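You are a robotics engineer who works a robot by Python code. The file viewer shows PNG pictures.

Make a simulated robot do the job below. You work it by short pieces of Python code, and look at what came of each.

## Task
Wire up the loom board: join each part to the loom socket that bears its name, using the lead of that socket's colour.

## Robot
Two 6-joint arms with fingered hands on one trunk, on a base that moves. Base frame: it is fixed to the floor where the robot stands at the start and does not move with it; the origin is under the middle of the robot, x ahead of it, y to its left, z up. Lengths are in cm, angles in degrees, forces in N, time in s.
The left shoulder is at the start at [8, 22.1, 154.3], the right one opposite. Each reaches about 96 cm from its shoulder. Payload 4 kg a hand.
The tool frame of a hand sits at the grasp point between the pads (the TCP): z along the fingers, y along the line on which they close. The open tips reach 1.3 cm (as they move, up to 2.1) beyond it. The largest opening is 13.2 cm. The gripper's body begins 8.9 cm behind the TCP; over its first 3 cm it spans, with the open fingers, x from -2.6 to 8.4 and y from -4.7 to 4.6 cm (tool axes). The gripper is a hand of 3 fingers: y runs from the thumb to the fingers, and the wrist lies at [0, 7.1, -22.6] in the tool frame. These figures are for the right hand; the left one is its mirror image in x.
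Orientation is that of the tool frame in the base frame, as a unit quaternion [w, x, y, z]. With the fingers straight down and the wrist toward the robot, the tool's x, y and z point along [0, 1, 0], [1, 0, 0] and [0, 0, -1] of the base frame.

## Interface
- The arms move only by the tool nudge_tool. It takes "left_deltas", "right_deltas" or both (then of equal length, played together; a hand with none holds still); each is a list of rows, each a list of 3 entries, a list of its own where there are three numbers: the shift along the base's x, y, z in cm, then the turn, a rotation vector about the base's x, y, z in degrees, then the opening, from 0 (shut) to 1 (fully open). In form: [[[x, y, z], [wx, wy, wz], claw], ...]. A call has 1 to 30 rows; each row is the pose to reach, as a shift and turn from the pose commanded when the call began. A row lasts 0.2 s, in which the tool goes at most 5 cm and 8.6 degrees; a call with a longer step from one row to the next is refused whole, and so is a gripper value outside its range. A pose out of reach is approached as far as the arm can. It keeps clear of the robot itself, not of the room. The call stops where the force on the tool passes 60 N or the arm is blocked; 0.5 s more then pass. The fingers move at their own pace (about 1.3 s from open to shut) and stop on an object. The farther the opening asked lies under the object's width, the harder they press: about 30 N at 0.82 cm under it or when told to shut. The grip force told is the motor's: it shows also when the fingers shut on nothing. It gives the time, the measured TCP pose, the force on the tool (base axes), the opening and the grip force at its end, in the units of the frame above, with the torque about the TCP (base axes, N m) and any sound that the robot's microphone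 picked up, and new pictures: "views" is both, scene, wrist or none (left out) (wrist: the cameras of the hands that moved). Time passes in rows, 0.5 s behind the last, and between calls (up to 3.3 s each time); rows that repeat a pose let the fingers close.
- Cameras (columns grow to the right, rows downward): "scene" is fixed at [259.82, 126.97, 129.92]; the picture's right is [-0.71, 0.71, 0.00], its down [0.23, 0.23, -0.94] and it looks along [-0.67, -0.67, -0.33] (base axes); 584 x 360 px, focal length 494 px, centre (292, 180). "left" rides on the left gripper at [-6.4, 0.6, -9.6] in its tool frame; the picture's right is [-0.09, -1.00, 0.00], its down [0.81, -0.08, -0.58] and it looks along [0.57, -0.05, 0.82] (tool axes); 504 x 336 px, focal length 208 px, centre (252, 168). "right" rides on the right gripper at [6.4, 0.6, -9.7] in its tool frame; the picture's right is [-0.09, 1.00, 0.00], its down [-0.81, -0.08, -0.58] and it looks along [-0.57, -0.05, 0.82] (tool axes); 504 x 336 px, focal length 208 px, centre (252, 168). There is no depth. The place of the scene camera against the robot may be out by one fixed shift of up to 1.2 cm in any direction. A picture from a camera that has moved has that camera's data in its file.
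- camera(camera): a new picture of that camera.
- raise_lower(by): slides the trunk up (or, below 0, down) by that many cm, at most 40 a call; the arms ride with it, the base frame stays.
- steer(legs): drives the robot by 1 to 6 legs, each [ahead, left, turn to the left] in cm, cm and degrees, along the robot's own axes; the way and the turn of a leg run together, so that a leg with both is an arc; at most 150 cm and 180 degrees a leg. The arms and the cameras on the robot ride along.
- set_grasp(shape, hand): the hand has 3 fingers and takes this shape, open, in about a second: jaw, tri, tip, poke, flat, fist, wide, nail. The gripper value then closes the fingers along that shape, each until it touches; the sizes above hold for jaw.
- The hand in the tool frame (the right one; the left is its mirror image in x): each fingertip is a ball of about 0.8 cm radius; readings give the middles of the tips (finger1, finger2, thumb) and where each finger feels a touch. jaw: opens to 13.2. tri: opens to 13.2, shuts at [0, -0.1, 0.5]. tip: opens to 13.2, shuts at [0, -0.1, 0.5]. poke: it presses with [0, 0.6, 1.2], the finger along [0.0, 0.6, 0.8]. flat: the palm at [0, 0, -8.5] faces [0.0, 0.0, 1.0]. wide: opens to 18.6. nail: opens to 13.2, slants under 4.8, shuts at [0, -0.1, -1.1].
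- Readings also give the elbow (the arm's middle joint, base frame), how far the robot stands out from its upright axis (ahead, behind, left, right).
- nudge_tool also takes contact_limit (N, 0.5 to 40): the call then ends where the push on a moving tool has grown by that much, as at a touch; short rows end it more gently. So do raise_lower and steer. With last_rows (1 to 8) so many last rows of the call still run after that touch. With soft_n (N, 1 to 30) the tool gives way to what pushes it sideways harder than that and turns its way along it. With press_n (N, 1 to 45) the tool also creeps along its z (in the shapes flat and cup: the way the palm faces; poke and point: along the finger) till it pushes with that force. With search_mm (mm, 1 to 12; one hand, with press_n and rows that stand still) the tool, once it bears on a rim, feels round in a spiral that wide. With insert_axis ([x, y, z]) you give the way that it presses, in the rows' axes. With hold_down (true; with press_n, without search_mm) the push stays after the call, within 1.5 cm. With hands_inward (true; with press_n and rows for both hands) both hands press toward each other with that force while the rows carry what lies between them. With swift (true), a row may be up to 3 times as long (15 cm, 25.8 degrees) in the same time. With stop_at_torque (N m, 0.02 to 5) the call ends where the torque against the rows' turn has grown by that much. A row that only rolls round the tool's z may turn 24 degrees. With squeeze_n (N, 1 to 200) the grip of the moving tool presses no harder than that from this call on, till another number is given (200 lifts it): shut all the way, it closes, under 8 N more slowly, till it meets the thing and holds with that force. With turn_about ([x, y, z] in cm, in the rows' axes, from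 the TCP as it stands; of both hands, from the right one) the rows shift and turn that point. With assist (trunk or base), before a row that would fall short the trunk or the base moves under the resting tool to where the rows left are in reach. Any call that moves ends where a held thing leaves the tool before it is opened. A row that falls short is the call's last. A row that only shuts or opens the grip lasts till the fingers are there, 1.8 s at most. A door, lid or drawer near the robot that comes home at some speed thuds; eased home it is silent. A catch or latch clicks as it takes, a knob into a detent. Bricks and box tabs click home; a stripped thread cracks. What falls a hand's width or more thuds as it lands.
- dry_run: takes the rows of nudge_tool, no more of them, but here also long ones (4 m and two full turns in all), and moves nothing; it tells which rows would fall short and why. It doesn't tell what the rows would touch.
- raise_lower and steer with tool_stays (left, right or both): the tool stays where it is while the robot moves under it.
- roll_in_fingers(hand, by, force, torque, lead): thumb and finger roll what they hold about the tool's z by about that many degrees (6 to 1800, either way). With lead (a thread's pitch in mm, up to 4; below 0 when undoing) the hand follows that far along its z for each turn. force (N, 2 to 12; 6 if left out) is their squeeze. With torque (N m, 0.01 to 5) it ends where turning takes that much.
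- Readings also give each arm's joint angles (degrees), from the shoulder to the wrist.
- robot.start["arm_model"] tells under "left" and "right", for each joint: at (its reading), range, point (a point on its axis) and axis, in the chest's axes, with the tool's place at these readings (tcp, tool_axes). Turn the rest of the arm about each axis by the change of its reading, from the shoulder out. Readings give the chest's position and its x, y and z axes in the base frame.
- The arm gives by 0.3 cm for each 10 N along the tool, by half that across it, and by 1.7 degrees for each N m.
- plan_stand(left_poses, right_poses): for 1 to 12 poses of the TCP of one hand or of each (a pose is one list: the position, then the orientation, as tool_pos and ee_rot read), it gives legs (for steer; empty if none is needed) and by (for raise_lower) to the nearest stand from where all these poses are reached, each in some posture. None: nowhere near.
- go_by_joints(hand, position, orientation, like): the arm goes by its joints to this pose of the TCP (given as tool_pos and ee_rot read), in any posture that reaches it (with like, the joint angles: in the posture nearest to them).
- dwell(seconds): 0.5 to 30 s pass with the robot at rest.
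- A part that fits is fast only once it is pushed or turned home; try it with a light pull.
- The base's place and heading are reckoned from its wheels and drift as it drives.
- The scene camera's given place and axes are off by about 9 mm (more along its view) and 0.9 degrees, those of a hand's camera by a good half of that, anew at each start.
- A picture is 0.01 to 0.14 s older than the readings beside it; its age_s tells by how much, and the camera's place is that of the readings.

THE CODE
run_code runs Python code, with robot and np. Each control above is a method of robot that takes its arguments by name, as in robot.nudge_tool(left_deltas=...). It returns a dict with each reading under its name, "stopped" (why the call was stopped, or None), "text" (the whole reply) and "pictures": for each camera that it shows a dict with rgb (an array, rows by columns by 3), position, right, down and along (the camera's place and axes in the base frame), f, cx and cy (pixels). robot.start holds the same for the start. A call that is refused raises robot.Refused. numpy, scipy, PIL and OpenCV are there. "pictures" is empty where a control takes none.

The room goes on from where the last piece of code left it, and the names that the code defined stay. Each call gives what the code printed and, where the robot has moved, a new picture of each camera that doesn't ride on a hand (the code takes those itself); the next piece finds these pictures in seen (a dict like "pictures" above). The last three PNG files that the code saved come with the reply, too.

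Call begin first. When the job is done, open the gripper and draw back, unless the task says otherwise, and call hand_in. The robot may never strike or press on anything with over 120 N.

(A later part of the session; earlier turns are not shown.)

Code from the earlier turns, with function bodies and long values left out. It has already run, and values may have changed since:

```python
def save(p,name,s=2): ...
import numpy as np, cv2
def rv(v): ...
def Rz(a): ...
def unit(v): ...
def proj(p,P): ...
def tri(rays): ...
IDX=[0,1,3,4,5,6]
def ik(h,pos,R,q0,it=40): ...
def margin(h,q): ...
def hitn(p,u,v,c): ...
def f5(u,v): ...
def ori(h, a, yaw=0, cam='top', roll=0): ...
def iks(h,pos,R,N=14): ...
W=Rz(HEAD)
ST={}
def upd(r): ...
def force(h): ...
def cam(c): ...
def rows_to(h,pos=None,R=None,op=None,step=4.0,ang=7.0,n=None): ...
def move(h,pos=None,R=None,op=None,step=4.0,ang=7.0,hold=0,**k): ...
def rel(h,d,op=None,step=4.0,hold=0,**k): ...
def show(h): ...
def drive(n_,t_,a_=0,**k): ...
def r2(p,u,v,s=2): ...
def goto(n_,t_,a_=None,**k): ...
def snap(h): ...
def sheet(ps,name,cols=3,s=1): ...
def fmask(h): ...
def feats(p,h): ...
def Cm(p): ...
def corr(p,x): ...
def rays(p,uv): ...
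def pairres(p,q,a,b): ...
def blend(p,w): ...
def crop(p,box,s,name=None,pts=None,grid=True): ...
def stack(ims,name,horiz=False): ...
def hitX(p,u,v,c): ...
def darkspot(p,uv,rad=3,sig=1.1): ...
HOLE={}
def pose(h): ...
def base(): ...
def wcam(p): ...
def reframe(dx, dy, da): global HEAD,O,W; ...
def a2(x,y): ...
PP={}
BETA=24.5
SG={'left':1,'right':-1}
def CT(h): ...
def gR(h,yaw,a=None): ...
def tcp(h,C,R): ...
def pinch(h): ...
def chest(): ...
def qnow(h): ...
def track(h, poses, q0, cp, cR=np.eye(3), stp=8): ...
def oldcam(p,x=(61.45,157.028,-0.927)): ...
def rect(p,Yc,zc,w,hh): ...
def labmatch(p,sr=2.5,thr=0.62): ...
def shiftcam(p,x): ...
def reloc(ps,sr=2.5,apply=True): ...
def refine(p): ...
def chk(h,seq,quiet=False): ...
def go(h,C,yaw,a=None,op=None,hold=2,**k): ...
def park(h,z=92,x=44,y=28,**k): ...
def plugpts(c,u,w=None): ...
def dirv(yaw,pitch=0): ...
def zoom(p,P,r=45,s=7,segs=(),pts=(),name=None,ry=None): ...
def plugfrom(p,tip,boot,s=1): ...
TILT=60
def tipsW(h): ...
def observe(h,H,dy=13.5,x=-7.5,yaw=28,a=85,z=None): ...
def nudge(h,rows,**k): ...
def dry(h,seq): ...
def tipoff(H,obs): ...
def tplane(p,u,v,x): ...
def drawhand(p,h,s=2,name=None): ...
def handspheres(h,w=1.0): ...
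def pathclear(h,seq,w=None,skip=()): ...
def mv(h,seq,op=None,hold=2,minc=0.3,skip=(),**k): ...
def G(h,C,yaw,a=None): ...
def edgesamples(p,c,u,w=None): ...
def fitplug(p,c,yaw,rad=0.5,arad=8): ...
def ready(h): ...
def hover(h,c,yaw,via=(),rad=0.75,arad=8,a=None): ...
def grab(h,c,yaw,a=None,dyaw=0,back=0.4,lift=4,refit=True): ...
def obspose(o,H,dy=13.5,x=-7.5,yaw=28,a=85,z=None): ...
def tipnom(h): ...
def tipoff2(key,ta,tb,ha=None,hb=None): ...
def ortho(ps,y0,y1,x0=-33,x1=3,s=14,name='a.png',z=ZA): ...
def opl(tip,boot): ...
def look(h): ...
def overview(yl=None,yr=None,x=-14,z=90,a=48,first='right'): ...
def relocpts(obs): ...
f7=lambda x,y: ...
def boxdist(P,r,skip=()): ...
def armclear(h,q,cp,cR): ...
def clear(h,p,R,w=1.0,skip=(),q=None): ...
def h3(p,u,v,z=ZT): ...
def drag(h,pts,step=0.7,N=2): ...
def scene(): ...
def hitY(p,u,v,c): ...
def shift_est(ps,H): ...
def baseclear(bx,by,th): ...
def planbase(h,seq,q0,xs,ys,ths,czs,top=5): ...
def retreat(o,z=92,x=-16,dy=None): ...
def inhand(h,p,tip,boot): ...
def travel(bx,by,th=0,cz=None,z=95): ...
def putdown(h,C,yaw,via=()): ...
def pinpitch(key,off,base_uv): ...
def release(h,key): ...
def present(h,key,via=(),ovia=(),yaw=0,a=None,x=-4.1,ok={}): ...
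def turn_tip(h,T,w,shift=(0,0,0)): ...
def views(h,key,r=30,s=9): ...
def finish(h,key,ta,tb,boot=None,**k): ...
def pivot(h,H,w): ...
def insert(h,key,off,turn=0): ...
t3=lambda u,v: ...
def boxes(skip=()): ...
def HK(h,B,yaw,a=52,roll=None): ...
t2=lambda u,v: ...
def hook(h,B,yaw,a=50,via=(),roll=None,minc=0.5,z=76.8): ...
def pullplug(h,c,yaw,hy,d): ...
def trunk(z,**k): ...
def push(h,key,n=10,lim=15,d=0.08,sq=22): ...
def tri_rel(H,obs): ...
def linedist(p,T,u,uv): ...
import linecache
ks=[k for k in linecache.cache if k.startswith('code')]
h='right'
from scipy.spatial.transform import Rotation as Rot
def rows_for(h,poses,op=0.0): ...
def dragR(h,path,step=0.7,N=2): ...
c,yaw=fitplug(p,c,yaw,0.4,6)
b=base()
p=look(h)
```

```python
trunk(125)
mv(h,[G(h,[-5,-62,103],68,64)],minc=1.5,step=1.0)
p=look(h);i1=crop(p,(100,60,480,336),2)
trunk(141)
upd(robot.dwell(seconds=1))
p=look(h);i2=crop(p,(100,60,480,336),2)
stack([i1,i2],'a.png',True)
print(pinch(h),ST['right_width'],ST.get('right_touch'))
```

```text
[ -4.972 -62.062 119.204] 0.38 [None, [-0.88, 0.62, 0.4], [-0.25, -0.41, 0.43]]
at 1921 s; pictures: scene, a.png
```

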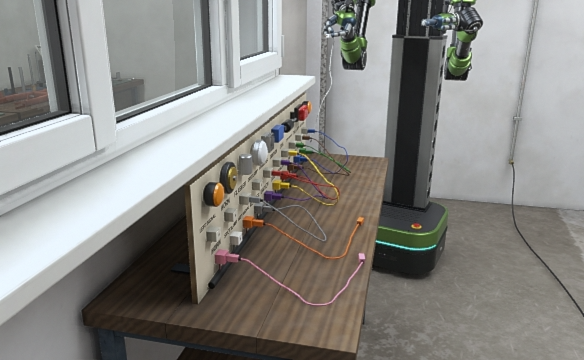

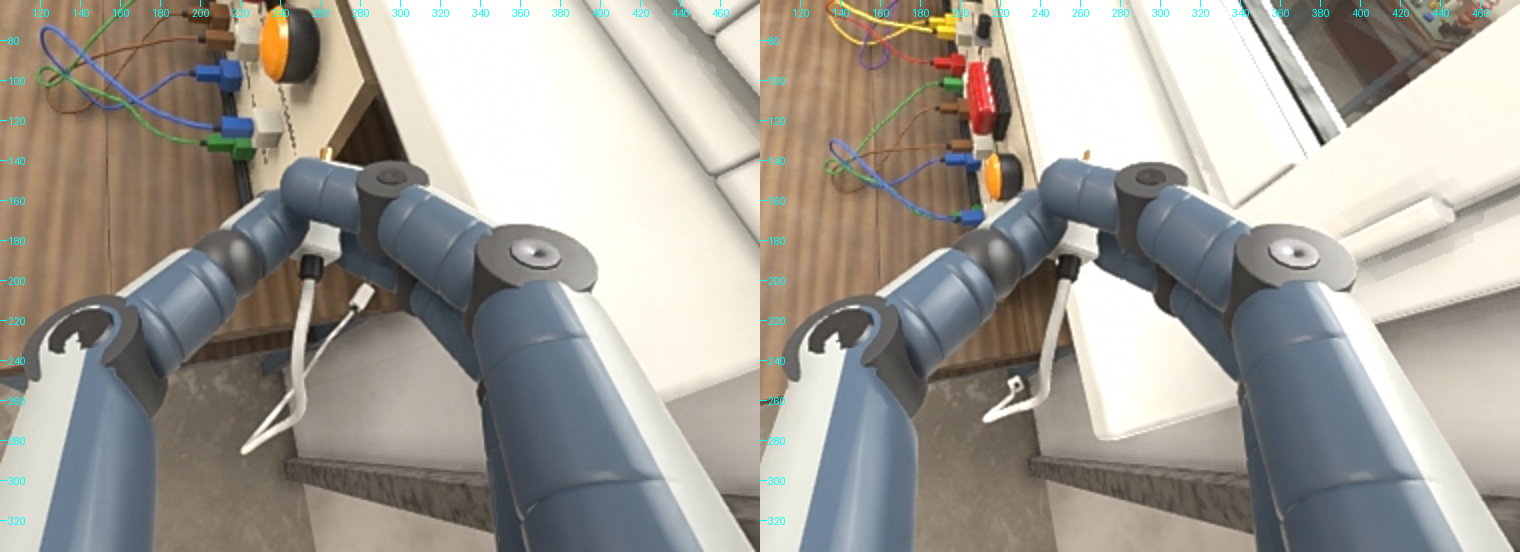

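```python
goto(-58,-134)
trunk(150);print(pinch('right'),ST['right_width'])
goto(-100,-122);goto(-100,-122,0)
b=base()
mv('right',[G('right',[b[0]+58,b[1]-24,125],0)],ang=5)
mv('left',[G('left',[b[0]+56,b[1]+28,106],0,72)],op=0.3)
goto(-100,-40,0);goto(-100,10,0)
print(base(),ST['right_width'])
p=look('left');crop(p,(0,0,504,336),2,'a.png',pts=proj(p,[HOLE[k] for k in('U0','U1','U3','L1')]))
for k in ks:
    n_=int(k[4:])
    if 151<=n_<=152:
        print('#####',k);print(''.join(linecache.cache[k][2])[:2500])
```

```text
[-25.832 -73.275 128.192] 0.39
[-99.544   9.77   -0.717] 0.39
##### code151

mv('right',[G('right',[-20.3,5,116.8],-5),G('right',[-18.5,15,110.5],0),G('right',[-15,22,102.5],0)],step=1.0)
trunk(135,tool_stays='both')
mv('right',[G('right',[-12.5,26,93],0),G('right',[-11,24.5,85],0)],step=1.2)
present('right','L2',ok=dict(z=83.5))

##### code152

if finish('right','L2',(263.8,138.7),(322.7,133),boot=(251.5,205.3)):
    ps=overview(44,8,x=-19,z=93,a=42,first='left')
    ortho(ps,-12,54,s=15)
at 1950 s; pictures: scene, a.png
```

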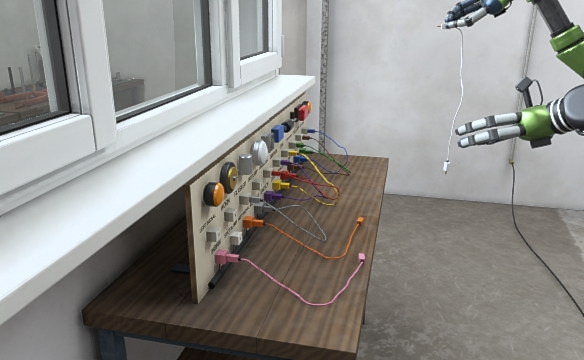

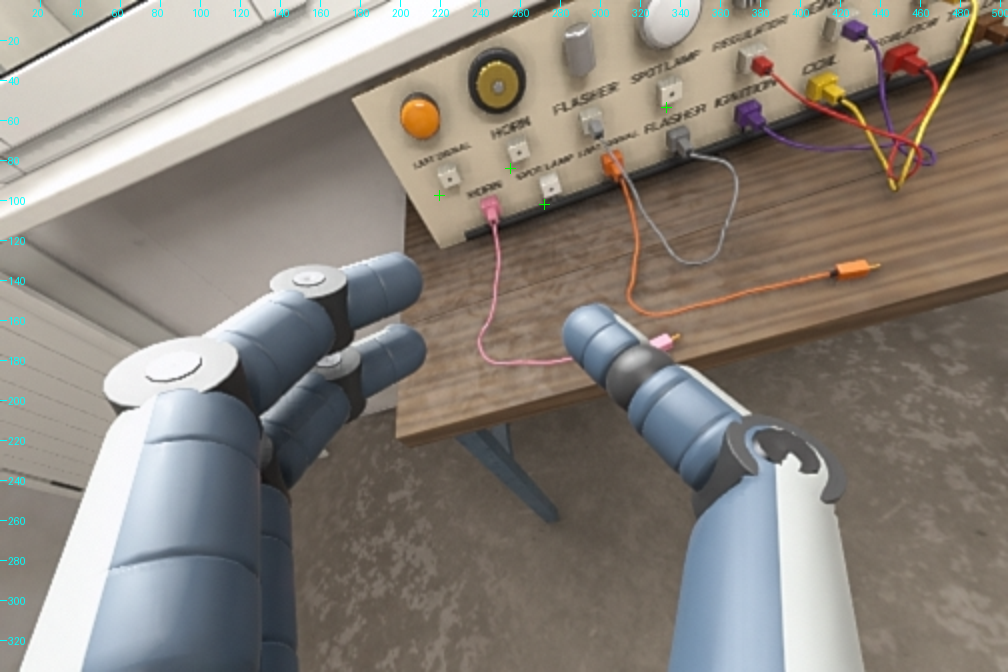

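```python
relocpts([(p,HOLE[k],t2(*uv)) for k,uv in [('U0',(451,179)),('U1',(519,153)),('U3',(672,94)),('L1',(551,189))]]+[(p,(2.2,52.1,74.1),t2(443,248)),(p,(-29.4,59.3,74.1),t2(397,438))])
print(base())
goto(-100,51,0);goto(-75,51,0)
mv('left',[G('left',[-20,60,97],-15,72)])
_=reloc([look('left')],sr=3.5);print(base(),pinch('right'))
mv('right',[G('right',[-9.5,38,124],0)],step=0.8)
mv('left',[G('left',[-22,62,90],-30,72)])
upd(robot.dwell(seconds=15))
sc=scene();i1=crop(sc,(230,170,370,310),4,pts=proj(sc,[[-14,38,74.1],[-14,38,81]]))
p=look('left');i2=crop(p,(130,0,504,280),2,pts=proj(p,[[-14,38,74.1],[-14,38,81]]))
stack([i1,i2],'a.png',True)
```

```text
relocpts [ 2.72 -1.79 -0.28] [-0.1  0.   0.6 -0.5  0.1 -0.7  0.6 -0.3 -1.2  0.8 -0.5  0. ]
[-102.32    11.058   -0.439]
reloc 3 [-1.   -0.24 -0.3 ] res 0.03; reloc 3 [-0.03 -0.   -0.04] res 0.02; 
[-74.733  50.465   0.003] [-16.808  25.533 124.791]
at 1980 s; pictures: scene, a.png
```

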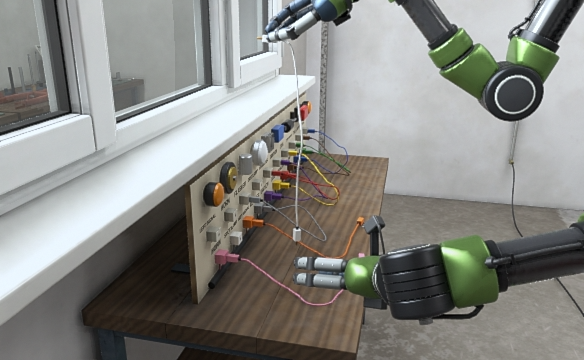

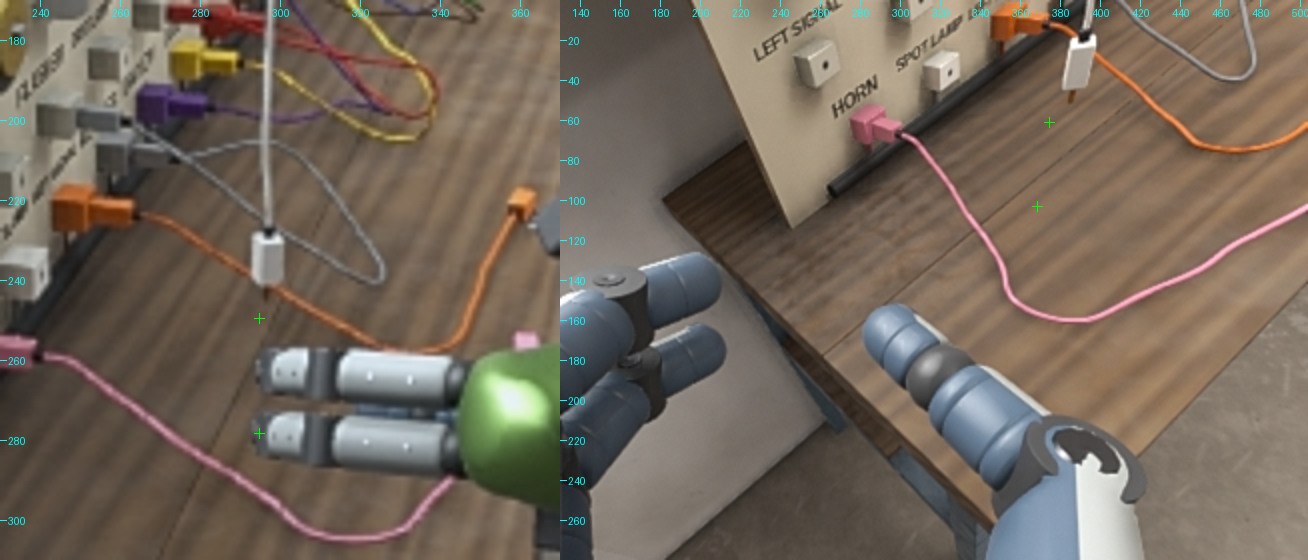

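```python
mv('right',[G('right',[-8,38,116.3],0)],step=0.7)
i1=crop(look('left'),(230,0,504,220),2)
mv('right',[G('right',[-13,38,114.8],0),G('right',[-18,38,111],0),G('right',[-21.5,37,105],0)],step=0.8)
i2=crop(look('left'),(230,0,504,220),2)
stack([i1,i2],'a.png',True)
```

```text
at 1990 s; pictures: scene, a.png
```

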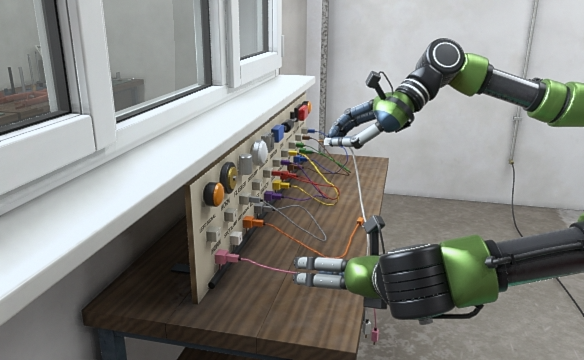

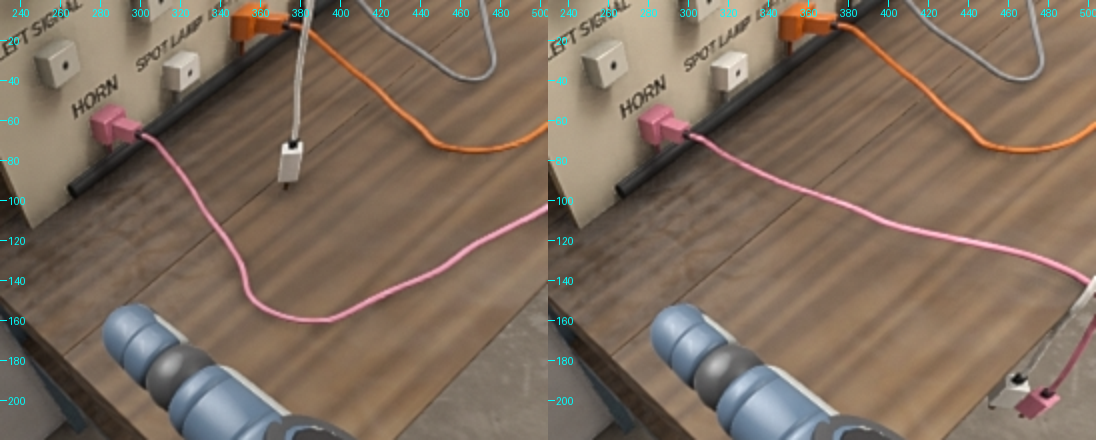

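```python
sc=scene();i1=crop(sc,(300,220,430,355),5)
mv('left',[G('left',[-34,58,86],-50,62)],op=0.6)
p=look('left');save(p,'b.png',2)
sc=scene();i2=crop(sc,(300,220,430,355),5)
stack([i1,i2],'a.png',True)
print(force('right'),ST['right_width'])
```

```text
[ 0.715  0.468 -0.2  ] 0.39
at 1992 s; pictures: scene, b.png, a.png
```

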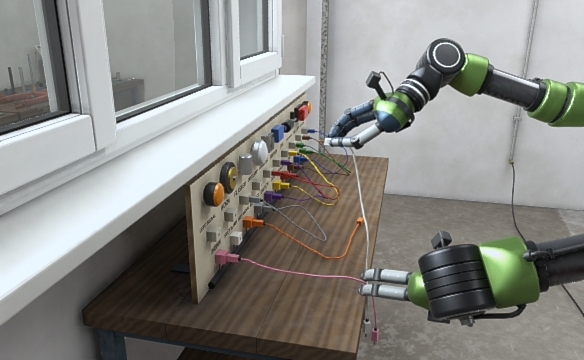

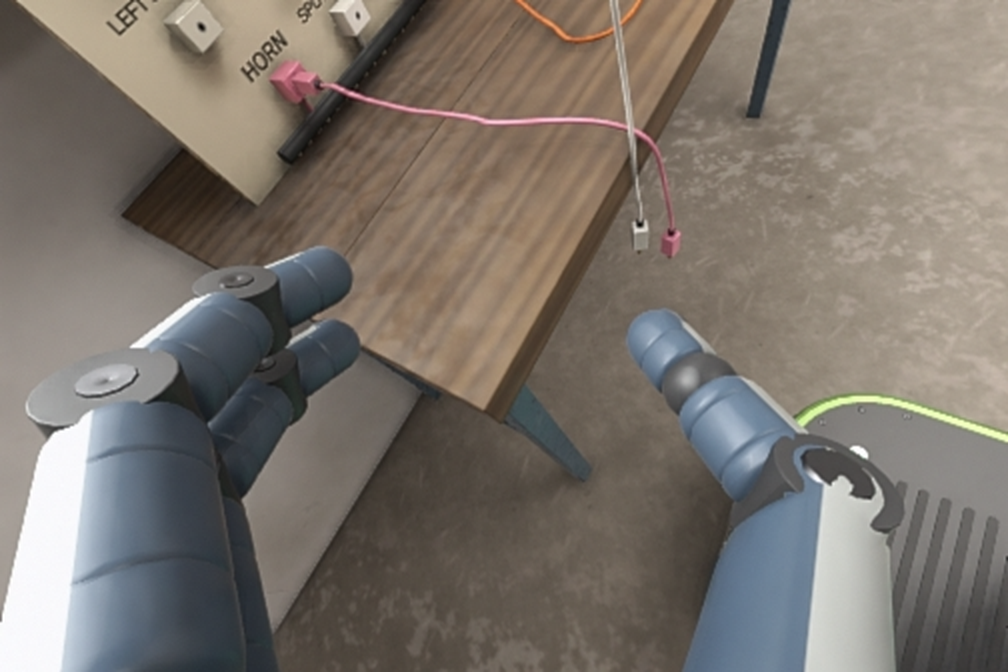

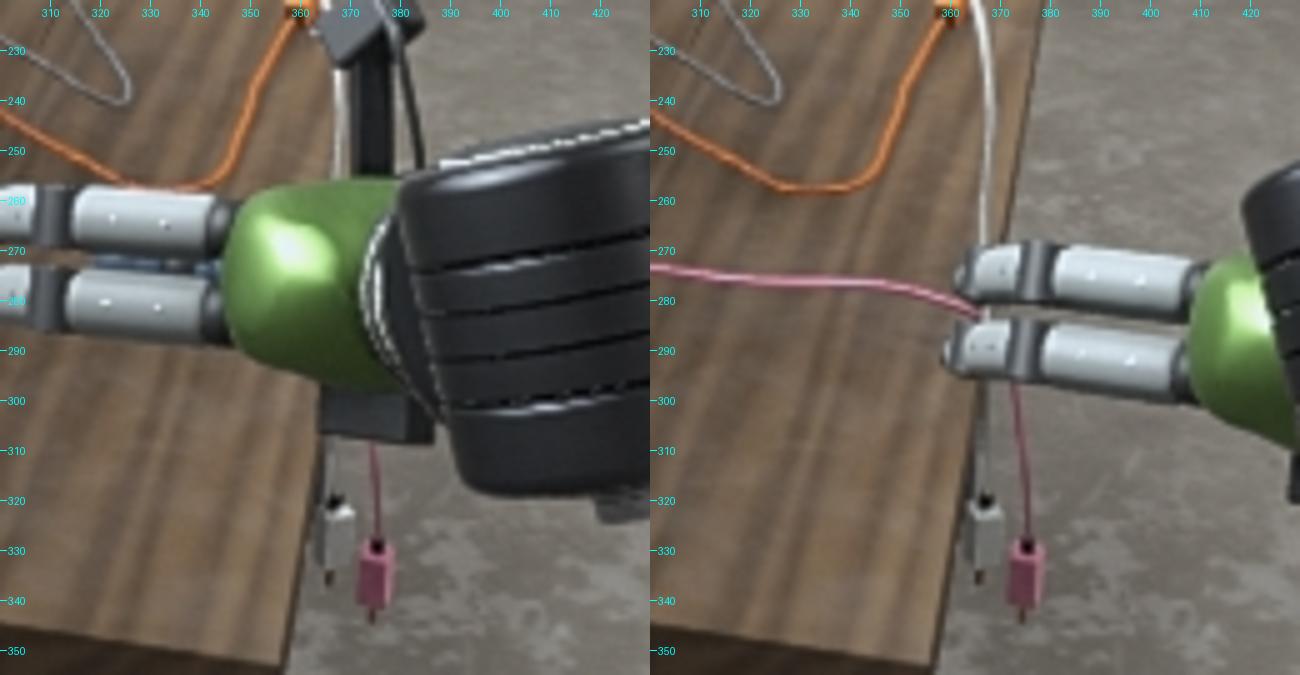

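```python
mv('right',[G('right',[-25.5,41,105],0)],step=0.6)
mv('right',[G('right',[-25.5,41,125],0)],step=1.0)
p=look('left');i1=crop(p,(100,0,480,260),2)
mv('right',[G('right',[-24,18,126],0)],step=1.0)
mv('left',[G('left',[-24,52,88],-15,50)],op=0.6)
p=look('left');save(p,'b.png',2)
ortho([p],18,62,x0=-38,s=18)
print(ST['right_width'])
```

```text
DRY right hand would fall short: row 1 (row 1: joint 3 at its end (1 is at the shoulder); short by 4.0 cm and 0.0 degrees; the last pose is in reach with the trunk moved by 5.0 cm; with assist the robot looks for a place from which the rows are in reach)
Traceback (most recent call last):
  File "code196", line 2, in <module>
    mv('right',[G('right',[-25.5,41,125],0)],step=1.0)
    ~~^^^^^^^^^^^^^^^^^^^^^^^^^^^^^^^^^^^^^^^^^^^^^^^^
AssertionError: dry
at 1994 s; pictures: scene
```

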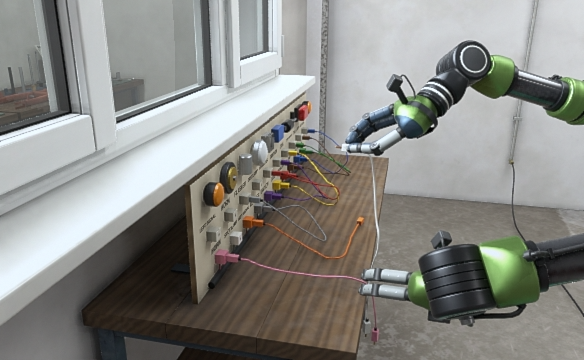

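```python
p=look('left');sc=scene()
stack([crop(p,(270,0,370,150),6),crop(sc,(330,140,400,355),4)],'a.png',True)
print(pinch('right'),force('right'))
```

```text
[-25.396  40.876 105.   ] [0.053 0.581 0.5  ]
at 1994 s; pictures: a.png
```

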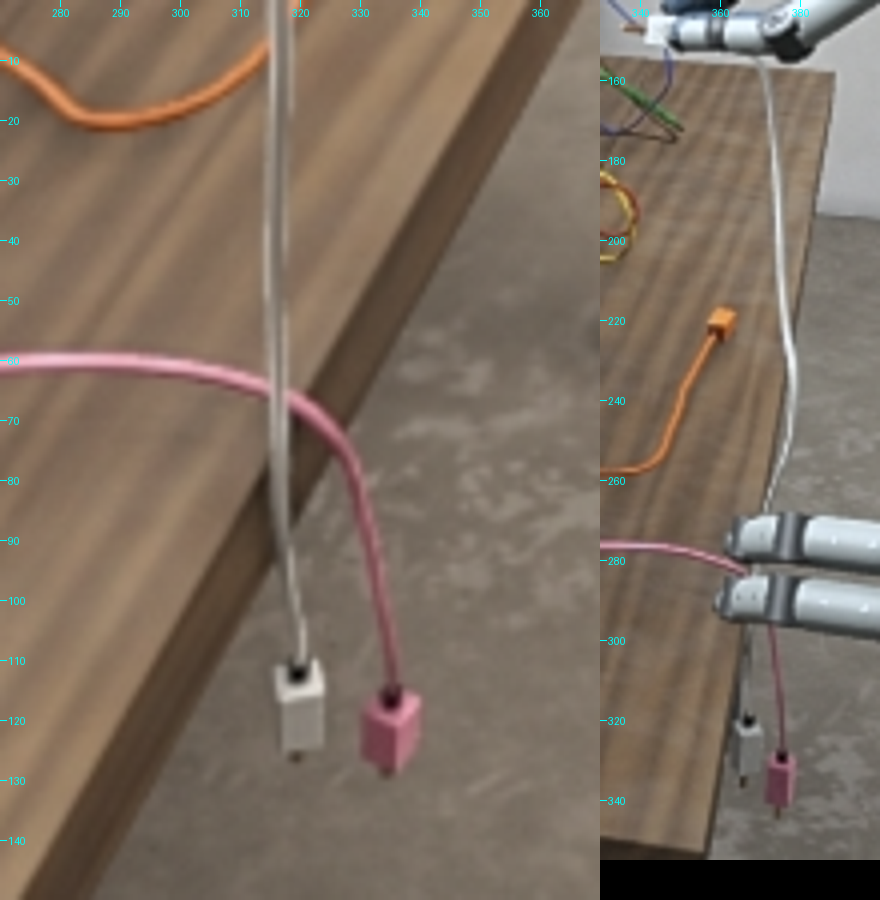

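```python
upd(robot.dwell(seconds=2))
mv('left',[G('left',[-38,60,84],-60,85)],op=0.6)
p=look('left');sc=scene();pr=look('right')
stack([crop(p,(200,0,400,230),4),crop(sc,(330,140,400,355),4)],'a.png',True)
save(pr,'b.png',2)
```

```text
at 1998 s; pictures: scene, a.png, b.png
```

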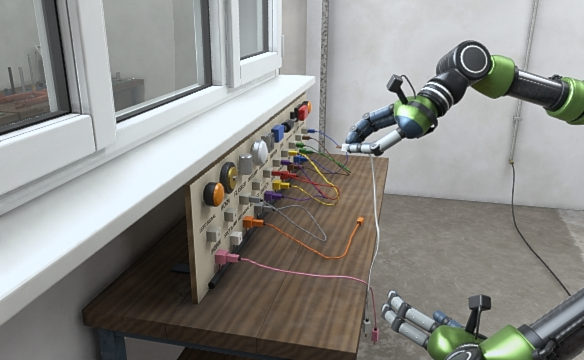

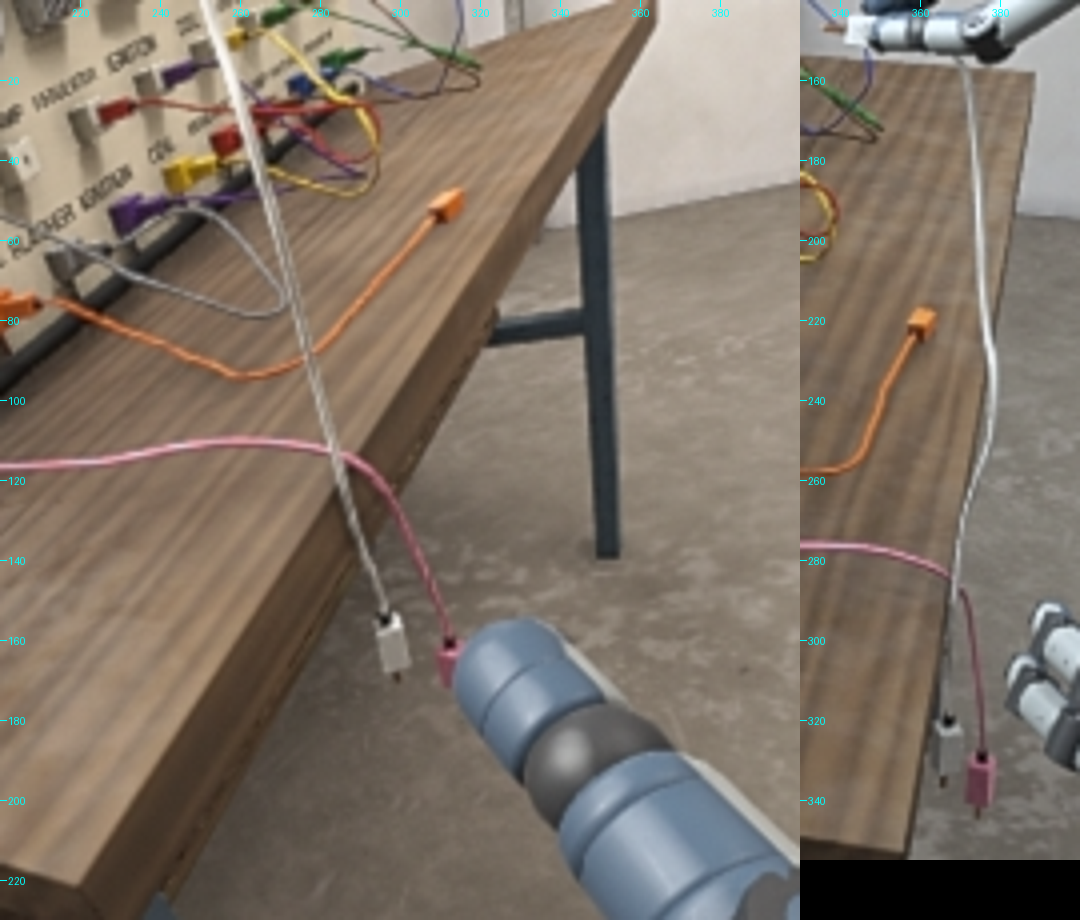

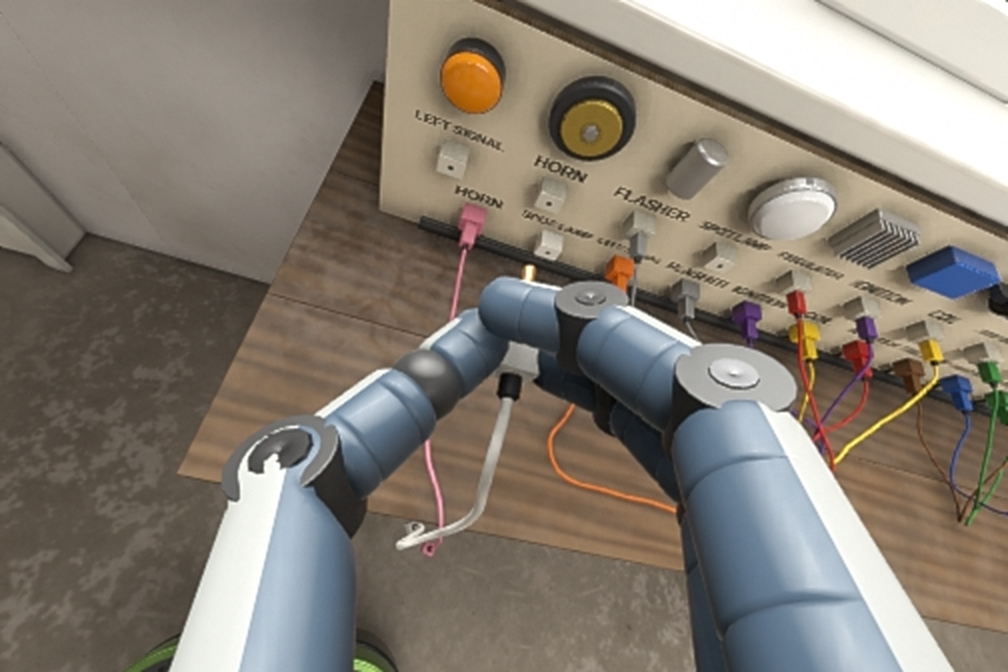

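```python
mv('left',[G('left',[-32,66,88],-50,80)],op=0.6)
b=base();goto(b[0]-7,b[1]+1)
upd(robot.dwell(seconds=1))
i1=crop(scene(),(330,140,440,355),4)
p0=pinch('right')
mv('right',[G('right',[p0[0]+1,p0[1],116],0)],step=0.6,contact_limit=2)
i2=crop(scene(),(330,100,440,355),3)
mv('right',[G('right',[p0[0]+7,p0[1],126],0)],step=0.6,contact_limit=2)
print(pinch('right'),ST['right_width'])
stack([i1,i2],'a.png',True)
```

```text
[-25.319  41.906 125.992] 0.39
at 2013 s; pictures: scene, a.png
```

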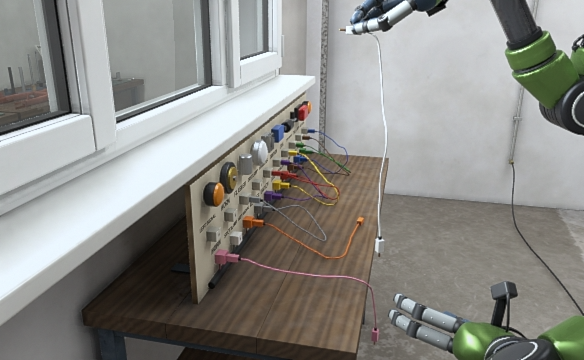

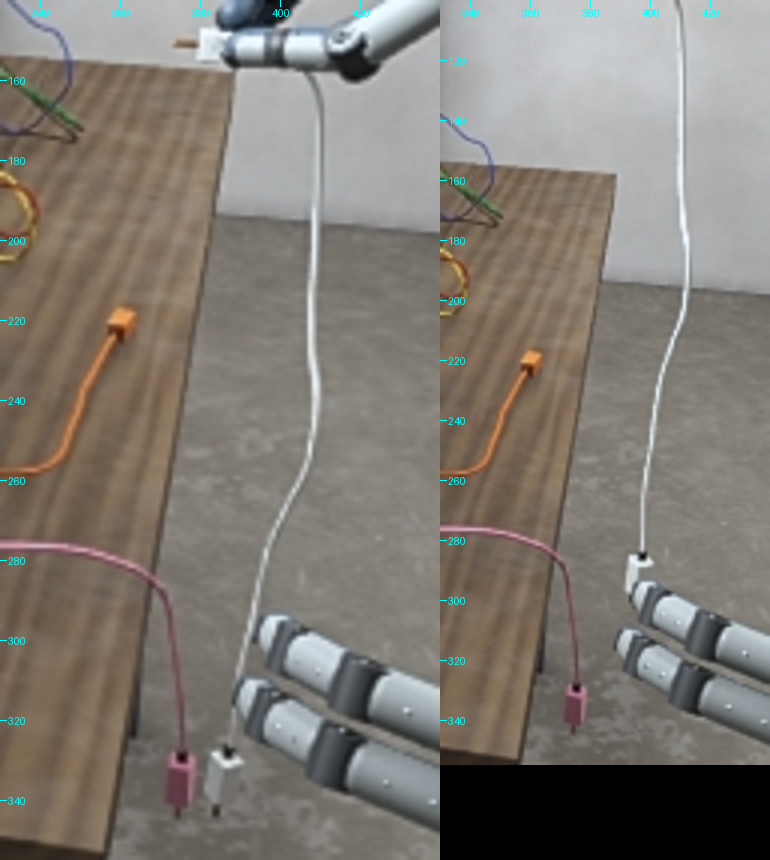

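```python
am=robot.start['arm_model']['left']
print({k:(v if k in('tcp',) else None) for k,v in am.items()} if isinstance(am,dict) else type(am))
js=am['joints'] if isinstance(am,dict) and 'joints' in am else am
try: print([ (j['at'],j['range']) for j in js])
except Exception as e: print(am)
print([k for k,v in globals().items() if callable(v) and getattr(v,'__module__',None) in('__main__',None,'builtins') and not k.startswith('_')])
print(ST['left_joint angles'],ST['right_joint angles'],base(),ST['chest position'])
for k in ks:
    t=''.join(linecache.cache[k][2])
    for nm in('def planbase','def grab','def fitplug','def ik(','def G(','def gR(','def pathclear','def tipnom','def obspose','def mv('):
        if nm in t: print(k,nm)
```

```text
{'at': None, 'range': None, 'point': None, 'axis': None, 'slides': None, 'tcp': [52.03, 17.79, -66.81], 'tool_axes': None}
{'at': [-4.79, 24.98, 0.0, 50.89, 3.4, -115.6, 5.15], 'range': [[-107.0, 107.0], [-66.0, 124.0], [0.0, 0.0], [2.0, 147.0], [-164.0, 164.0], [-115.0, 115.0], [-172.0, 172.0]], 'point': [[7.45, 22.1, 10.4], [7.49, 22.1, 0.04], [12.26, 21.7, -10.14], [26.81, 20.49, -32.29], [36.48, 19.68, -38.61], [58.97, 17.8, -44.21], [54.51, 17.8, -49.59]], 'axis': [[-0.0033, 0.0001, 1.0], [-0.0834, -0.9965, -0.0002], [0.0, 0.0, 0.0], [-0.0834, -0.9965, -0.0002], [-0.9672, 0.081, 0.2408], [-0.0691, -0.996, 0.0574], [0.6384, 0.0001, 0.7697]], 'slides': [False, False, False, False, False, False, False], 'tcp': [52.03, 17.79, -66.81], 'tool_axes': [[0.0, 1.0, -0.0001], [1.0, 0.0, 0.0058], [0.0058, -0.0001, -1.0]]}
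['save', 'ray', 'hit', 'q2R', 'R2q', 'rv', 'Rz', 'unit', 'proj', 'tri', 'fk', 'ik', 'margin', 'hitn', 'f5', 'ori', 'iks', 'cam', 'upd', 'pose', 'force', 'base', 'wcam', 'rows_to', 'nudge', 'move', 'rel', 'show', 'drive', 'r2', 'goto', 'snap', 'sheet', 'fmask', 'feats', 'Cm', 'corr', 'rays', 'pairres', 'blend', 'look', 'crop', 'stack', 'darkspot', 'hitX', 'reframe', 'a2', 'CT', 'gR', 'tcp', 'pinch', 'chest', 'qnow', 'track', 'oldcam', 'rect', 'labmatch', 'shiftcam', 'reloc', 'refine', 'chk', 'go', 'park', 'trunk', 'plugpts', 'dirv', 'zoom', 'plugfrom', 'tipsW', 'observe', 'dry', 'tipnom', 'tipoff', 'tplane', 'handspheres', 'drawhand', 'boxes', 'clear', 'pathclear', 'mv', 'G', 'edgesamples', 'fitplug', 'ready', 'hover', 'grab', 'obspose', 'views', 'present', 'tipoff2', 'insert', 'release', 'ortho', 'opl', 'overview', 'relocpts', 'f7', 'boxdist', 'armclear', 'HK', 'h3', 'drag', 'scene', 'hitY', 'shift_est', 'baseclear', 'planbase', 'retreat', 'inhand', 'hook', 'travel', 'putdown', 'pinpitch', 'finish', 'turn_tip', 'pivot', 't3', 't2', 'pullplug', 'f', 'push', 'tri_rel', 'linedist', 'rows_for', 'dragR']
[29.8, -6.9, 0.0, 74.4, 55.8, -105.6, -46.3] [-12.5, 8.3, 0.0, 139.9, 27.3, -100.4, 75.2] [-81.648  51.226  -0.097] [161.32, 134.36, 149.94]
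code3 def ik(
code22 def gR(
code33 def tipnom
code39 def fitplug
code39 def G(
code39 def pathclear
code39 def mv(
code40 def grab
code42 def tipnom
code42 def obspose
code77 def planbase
at 2013 s; pictures: none, as the robot has not moved
```

```python
def src(name):
    out=None
    for k in sorted([k for k in linecache.cache if k.startswith('code')],key=lambda k:int(k[4:])):
        L_=linecache.cache[k][2]
        for i,l in enumerate(L_):
            if l.startswith('def %s('%name):
                j=i+1
                while j<len(L_) and (L_[j].startswith(' ') or not L_[j].strip()): j+=1
                out=''.join(L_[i:j])
    print(out)
for n_ in('G','gR','tcp','pinch','ori','iks','track','qnow','mv','pathclear','dry','grab','hover','fitplug','plugpts','edgesamples','ready','tipnom','inhand','obspose','move','rows_to','planbase'): src(n_)
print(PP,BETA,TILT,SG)
```

```text
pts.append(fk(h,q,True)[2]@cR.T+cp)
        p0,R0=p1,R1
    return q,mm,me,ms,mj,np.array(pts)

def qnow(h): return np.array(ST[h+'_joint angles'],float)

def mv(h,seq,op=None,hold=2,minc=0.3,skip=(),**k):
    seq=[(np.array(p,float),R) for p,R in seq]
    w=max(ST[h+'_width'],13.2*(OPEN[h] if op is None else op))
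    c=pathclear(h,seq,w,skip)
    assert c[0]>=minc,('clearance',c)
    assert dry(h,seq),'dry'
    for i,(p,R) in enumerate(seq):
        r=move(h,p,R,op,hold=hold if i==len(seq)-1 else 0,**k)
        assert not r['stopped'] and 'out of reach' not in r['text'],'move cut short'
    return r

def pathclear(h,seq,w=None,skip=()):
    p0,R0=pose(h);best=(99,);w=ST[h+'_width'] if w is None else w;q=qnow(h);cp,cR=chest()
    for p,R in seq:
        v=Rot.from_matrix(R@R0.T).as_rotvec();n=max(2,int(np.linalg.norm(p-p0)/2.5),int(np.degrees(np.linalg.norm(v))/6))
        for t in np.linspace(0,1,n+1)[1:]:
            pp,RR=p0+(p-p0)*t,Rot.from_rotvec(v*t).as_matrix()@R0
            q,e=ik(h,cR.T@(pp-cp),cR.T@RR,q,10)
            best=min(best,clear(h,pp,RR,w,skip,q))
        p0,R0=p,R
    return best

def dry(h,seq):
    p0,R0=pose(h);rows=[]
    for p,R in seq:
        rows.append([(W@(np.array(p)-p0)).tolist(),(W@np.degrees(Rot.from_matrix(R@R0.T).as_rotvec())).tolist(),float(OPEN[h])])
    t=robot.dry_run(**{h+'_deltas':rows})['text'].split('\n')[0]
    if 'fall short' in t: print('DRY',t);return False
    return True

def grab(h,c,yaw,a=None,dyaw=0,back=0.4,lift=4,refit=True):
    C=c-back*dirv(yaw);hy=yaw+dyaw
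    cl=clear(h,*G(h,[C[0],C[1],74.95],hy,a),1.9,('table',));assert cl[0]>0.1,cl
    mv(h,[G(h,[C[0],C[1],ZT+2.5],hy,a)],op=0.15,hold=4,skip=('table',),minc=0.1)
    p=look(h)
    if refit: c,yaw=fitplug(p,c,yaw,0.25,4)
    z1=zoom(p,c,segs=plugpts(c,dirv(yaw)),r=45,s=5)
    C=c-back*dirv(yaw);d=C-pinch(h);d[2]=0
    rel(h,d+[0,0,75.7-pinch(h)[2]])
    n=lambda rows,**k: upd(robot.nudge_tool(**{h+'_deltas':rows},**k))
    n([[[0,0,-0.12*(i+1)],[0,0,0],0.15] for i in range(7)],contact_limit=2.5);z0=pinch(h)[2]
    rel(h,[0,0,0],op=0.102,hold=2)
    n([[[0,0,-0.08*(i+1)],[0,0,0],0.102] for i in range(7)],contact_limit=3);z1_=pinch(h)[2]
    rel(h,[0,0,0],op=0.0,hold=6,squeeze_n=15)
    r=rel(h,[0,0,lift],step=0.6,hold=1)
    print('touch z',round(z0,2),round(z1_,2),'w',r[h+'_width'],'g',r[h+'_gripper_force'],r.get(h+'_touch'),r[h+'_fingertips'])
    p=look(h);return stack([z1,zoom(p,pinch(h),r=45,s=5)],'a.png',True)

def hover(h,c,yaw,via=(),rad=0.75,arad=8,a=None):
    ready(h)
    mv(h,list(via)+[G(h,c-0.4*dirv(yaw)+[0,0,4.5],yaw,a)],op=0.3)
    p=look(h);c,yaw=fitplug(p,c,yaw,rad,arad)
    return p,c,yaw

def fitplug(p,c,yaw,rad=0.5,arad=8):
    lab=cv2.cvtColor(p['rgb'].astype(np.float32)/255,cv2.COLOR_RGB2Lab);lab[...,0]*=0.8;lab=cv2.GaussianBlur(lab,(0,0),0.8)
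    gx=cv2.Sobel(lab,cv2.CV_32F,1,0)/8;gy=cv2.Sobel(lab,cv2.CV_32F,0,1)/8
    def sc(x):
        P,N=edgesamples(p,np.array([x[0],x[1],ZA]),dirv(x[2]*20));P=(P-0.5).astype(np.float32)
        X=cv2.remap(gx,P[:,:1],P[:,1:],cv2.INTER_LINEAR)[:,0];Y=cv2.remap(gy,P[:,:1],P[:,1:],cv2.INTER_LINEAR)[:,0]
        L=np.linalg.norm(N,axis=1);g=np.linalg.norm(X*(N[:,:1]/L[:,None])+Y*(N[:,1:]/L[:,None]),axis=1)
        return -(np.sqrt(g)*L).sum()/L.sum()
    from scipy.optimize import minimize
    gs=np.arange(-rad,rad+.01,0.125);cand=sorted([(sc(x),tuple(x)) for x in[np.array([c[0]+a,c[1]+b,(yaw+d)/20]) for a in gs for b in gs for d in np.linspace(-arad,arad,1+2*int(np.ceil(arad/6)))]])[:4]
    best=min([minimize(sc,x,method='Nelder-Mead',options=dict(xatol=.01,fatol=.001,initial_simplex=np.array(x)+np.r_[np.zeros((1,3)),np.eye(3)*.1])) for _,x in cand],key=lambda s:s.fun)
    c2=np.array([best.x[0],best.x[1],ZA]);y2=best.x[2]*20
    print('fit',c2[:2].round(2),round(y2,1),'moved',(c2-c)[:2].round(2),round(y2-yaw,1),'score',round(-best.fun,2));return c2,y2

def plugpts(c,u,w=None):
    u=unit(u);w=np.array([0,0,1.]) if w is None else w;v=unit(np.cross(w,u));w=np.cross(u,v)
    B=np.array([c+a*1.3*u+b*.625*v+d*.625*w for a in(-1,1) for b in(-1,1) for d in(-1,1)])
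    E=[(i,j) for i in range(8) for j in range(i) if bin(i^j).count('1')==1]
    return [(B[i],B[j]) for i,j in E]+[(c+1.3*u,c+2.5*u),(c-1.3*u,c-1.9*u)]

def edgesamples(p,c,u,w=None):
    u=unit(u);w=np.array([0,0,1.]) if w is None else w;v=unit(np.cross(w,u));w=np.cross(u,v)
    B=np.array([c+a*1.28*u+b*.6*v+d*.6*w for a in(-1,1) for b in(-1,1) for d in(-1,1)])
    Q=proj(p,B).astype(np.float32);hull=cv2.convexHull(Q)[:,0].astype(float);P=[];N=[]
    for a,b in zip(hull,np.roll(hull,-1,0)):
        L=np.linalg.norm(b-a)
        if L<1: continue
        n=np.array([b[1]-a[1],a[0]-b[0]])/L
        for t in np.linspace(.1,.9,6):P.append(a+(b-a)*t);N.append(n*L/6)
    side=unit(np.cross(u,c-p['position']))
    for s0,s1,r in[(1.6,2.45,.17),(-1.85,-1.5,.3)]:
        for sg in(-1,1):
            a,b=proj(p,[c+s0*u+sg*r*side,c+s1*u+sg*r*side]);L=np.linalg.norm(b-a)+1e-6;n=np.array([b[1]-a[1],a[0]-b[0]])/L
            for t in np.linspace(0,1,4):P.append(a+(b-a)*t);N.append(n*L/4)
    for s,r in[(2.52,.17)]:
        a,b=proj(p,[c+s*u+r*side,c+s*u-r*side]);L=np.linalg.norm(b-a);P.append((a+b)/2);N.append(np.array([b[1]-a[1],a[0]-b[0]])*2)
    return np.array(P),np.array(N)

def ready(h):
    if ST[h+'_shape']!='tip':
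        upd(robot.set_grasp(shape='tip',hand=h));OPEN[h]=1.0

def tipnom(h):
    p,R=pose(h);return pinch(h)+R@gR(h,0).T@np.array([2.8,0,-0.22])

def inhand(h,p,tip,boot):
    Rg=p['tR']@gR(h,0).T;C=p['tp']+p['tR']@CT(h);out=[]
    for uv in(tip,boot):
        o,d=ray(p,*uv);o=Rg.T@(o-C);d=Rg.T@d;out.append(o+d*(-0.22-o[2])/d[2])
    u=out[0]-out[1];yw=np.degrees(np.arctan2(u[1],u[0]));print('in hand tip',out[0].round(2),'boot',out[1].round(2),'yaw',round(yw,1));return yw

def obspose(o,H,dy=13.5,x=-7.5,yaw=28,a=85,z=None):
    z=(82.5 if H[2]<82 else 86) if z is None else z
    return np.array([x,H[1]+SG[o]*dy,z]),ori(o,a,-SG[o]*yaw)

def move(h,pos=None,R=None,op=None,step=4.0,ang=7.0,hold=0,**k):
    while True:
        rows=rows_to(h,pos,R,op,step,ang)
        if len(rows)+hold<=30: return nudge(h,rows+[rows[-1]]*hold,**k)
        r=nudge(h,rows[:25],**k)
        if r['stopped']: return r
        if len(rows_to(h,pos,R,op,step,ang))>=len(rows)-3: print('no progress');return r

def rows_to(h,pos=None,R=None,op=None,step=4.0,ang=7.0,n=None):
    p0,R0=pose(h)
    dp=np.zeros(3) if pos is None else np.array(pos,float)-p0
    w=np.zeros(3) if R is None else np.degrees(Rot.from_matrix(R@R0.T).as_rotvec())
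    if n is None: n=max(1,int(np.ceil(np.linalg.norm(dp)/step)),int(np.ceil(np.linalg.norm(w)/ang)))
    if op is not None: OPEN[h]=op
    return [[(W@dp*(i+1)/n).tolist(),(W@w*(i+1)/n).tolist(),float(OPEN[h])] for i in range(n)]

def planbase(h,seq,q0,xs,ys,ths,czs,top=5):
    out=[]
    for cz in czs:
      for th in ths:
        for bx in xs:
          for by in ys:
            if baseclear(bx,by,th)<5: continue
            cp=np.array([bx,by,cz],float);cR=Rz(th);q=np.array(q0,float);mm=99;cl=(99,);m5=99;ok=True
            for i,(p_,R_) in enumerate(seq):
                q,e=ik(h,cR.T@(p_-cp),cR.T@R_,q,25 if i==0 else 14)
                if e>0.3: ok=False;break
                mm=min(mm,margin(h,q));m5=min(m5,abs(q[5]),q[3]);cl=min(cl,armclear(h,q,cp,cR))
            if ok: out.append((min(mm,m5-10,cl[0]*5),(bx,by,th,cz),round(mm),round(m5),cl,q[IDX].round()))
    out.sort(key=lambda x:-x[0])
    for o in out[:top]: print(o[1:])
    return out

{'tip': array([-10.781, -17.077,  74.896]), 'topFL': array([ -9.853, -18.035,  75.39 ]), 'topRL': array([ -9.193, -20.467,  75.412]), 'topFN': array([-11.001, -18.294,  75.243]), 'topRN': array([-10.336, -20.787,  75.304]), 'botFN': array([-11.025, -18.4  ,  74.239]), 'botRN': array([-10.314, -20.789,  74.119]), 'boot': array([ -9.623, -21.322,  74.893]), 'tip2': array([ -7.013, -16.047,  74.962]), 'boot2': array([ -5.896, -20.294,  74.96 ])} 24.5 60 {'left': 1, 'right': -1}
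at 2013 s; pictures: none, as the robot has not moved
```

```python
for n_ in('G','gR','tcp','pinch','CT','ori','track'): src(n_)
def GV(h,C,phi,a=60):
    # pinch pose for a plug hanging pin-down; phi = direction of the hand's back (camera side)
    p,R=G(h,[0,0,0],0,a);D=Rz(phi)@rv([0,90,0]);return np.array(C,float)+D@p,D@R
def trackq(h,seq,cp,cR,q,p0,R0):
    mm=99;ee=0;m5=99
    for p,R in seq:
        v=Rot.from_matrix(R@R0.T).as_rotvec();n=max(2,int(np.linalg.norm(p-p0)/3),int(np.degrees(np.linalg.norm(v))/6))
        for t in np.linspace(0,1,n+1)[1:]:
            pp,RR=p0+(p-p0)*t,Rot.from_rotvec(v*t).as_matrix()@R0
            q,e=ik(h,cR.T@(pp-cp),cR.T@RR,q,12);mm=min(mm,margin(h,q));ee=max(ee,e);m5=min(m5,abs(q[5]))
        p0,R0=p,R
    return q,round(mm),round(ee,1),round(m5)
cp,cR=chest();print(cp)
for phi in(0,-30,-60,-90,-120,-150,-180):
    seq=[G('left',[-28,62,100],-30,45)]+[GV('left',[-32,48,96],x) for x in np.linspace(-45,phi,4)]
    q,mm,ee,m5=trackq('left',seq,cp,cR,qnow('left'),*pose('left'));print(phi,q.round(),mm,ee,m5,(seq[-1][0]+seq[-1][1]@[0,7.1,-22.6]).round())
```

```text
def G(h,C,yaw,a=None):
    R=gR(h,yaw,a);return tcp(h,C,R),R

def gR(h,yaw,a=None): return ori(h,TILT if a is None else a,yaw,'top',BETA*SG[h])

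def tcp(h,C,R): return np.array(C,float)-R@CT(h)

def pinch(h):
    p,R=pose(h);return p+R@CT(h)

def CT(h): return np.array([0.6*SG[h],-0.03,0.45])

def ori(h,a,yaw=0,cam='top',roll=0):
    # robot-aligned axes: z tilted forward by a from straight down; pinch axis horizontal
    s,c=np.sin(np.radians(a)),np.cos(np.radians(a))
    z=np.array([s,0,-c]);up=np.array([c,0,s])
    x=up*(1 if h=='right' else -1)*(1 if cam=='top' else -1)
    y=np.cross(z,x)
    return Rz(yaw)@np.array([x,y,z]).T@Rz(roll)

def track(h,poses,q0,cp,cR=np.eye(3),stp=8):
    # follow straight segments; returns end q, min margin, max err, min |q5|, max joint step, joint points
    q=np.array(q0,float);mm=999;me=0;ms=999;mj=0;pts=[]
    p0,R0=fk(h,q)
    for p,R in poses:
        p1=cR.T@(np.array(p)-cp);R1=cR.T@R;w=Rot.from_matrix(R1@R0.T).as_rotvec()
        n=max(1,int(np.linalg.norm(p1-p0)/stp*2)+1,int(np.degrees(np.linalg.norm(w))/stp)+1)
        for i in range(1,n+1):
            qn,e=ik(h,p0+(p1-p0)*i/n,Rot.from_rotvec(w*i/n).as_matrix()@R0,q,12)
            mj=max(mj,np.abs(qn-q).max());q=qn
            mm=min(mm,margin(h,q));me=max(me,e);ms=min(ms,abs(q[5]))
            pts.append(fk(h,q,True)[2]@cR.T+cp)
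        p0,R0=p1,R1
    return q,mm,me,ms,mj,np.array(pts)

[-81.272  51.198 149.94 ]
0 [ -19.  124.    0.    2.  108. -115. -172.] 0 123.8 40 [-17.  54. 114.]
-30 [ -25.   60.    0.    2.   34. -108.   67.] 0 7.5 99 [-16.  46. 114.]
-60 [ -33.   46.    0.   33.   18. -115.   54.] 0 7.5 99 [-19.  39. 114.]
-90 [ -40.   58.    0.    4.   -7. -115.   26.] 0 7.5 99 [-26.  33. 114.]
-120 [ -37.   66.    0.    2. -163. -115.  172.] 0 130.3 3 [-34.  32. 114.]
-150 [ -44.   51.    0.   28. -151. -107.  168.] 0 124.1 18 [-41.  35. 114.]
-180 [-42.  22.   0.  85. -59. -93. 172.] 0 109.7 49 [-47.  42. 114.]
at 2013 s; pictures: none, as the robot has not moved
```

```python
import time;t0=time.time()
res_=[]
h='left';qs=np.array([0,15,0,75,-40,-60,-35.])
p_s,R_s=G(h,[58,20,-50],0);qs,e=ik(h,p_s,R_s,qs,40);print(qs.round(),e)
for phi in(-60,-90,-120,-150,180,150,120):
  best=[]
  for dx in(42,52,62):
    for dy in(0,20,40):
      for dz in(-85,-72,-60):
        C=np.array([dx,dy,dz],float)
        for route in(0,1):
            ph=phi if phi<0 else phi-360
            if route==0: seq=[G(h,C+[4,0,8],0,45),(C+[2,0,4],Rz(ph/2)@rv([0,45,0])@gR(h,0,55)),GV(h,C,phi)]
            else:
                pe,Re=GV(h,C,phi);Ra=gR(h,0,45)
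                # turn finger axis first, then roll about it
                z0,z1=Ra[:,2],Re[:,2];ax=np.cross(z0,z1);Rm=Rot.from_rotvec(unit(ax)*np.arccos(np.clip(z0@z1,-1,1))).as_matrix()@Ra
                ang=np.degrees(np.arctan2((Rm.T@Re)[1,0],(Rm.T@Re)[0,0]));ang=ang if ang>-30 else ang+360
                seq=[G(h,C+[4,0,8],0,45)]+[(pe+[2,0,4],Rm@Rz(ang*t)) for t in(.33,.66)]+[(pe,Re)]
            q,mm,ee,m5=trackq(h,seq,np.zeros(3),np.eye(3),qs,p_s,R_s)
            if ee<0.3: best.append((min(mm,m5),mm,m5,route,C.tolist(),q[IDX].round().tolist()))
  best.sort(key=lambda x:-x[0]);print(phi,len(best),best[:2],round(time.time()-t0))
  if time.time()-t0>200: break
```

```text
[  7.  -9.   0. 108.  43. -70.  34.] 1.8264585678596112e-05
-60 1 [(0, 0, 73, 0, [42.0, 40.0, -72.0], [10.0, 34.0, 16.0, -23.0, -104.0, 12.0])] 8
-90 1 [(2, 2, 73, 1, [42.0, 40.0, -72.0], [5.0, 12.0, 53.0, -43.0, -105.0, -14.0])] 16
-120 8 [(16, 16, 73, 1, [52.0, 40.0, -72.0], [3.0, 16.0, 47.0, -57.0, -84.0, -29.0]), (13, 13, 73, 1, [42.0, 40.0, -72.0], [4.0, -2.0, 70.0, -57.0, -86.0, -34.0])] 25
-150 16 [(33, 33, 56, 1, [62.0, 40.0, -72.0], [7.0, 22.0, 37.0, -70.0, -56.0, -40.0]), (24, 24, 48, 1, [42.0, 40.0, -85.0], [12.0, 8.0, 26.0, -92.0, -48.0, -9.0])] 34
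180 21 [(36, 36, 51, 1, [42.0, 20.0, -85.0], [-23.0, -0.0, 38.0, -86.0, -51.0, -14.0]), (29, 29, 49, 1, [62.0, 20.0, -72.0], [-12.0, 12.0, 53.0, -68.0, -49.0, -51.0])] 43
150 15 [(29, 29, 36, 1, [62.0, 0.0, -72.0], [-28.0, 18.0, 44.0, -73.0, -36.0, -53.0]), (24, 24, 44, 1, [52.0, 0.0, -72.0], [-35.0, 2.0, 66.0, -66.0, -44.0, -58.0])] 53
120 5 [(15, 15, 16, 1, [42.0, 0.0, -72.0], [-30.0, -13.0, 81.0, -49.0, -16.0, -93.0]), (13, 13, 21, 1, [42.0, 0.0, -85.0], [-30.0, 7.0, 27.0, -151.0, -25.0, 14.0])] 65
at 2013 s; pictures: none, as the robot has not moved
```

```python
mv('left',[G('left',[-32,76,92],-35,66)],op=0.6)
goto(-74,56,0)
mv('right',[G('right',[-7.5,48,124],0)],step=0.8)
mv('left',[G('left',[-20,68,88],-35,64)],op=0.6)
_=reloc([look('left')],sr=3.5)
upd(robot.dwell(seconds=8))
def peek(pts=None):
    p=look('left');sc=scene();return p,sc,stack([crop(p,(200,0,504,220),2,pts=None if pts is None else proj(p,pts)),crop(sc,(220,220,370,330),4,pts=None if pts is None else proj(sc,pts))],None,True)
p,sc,im=peek([[-13,48,74.1],[-13,48,82]]);im.save('a.png')
```

```text
reloc: too few 0
at 2032 s; pictures: scene, a.png
```

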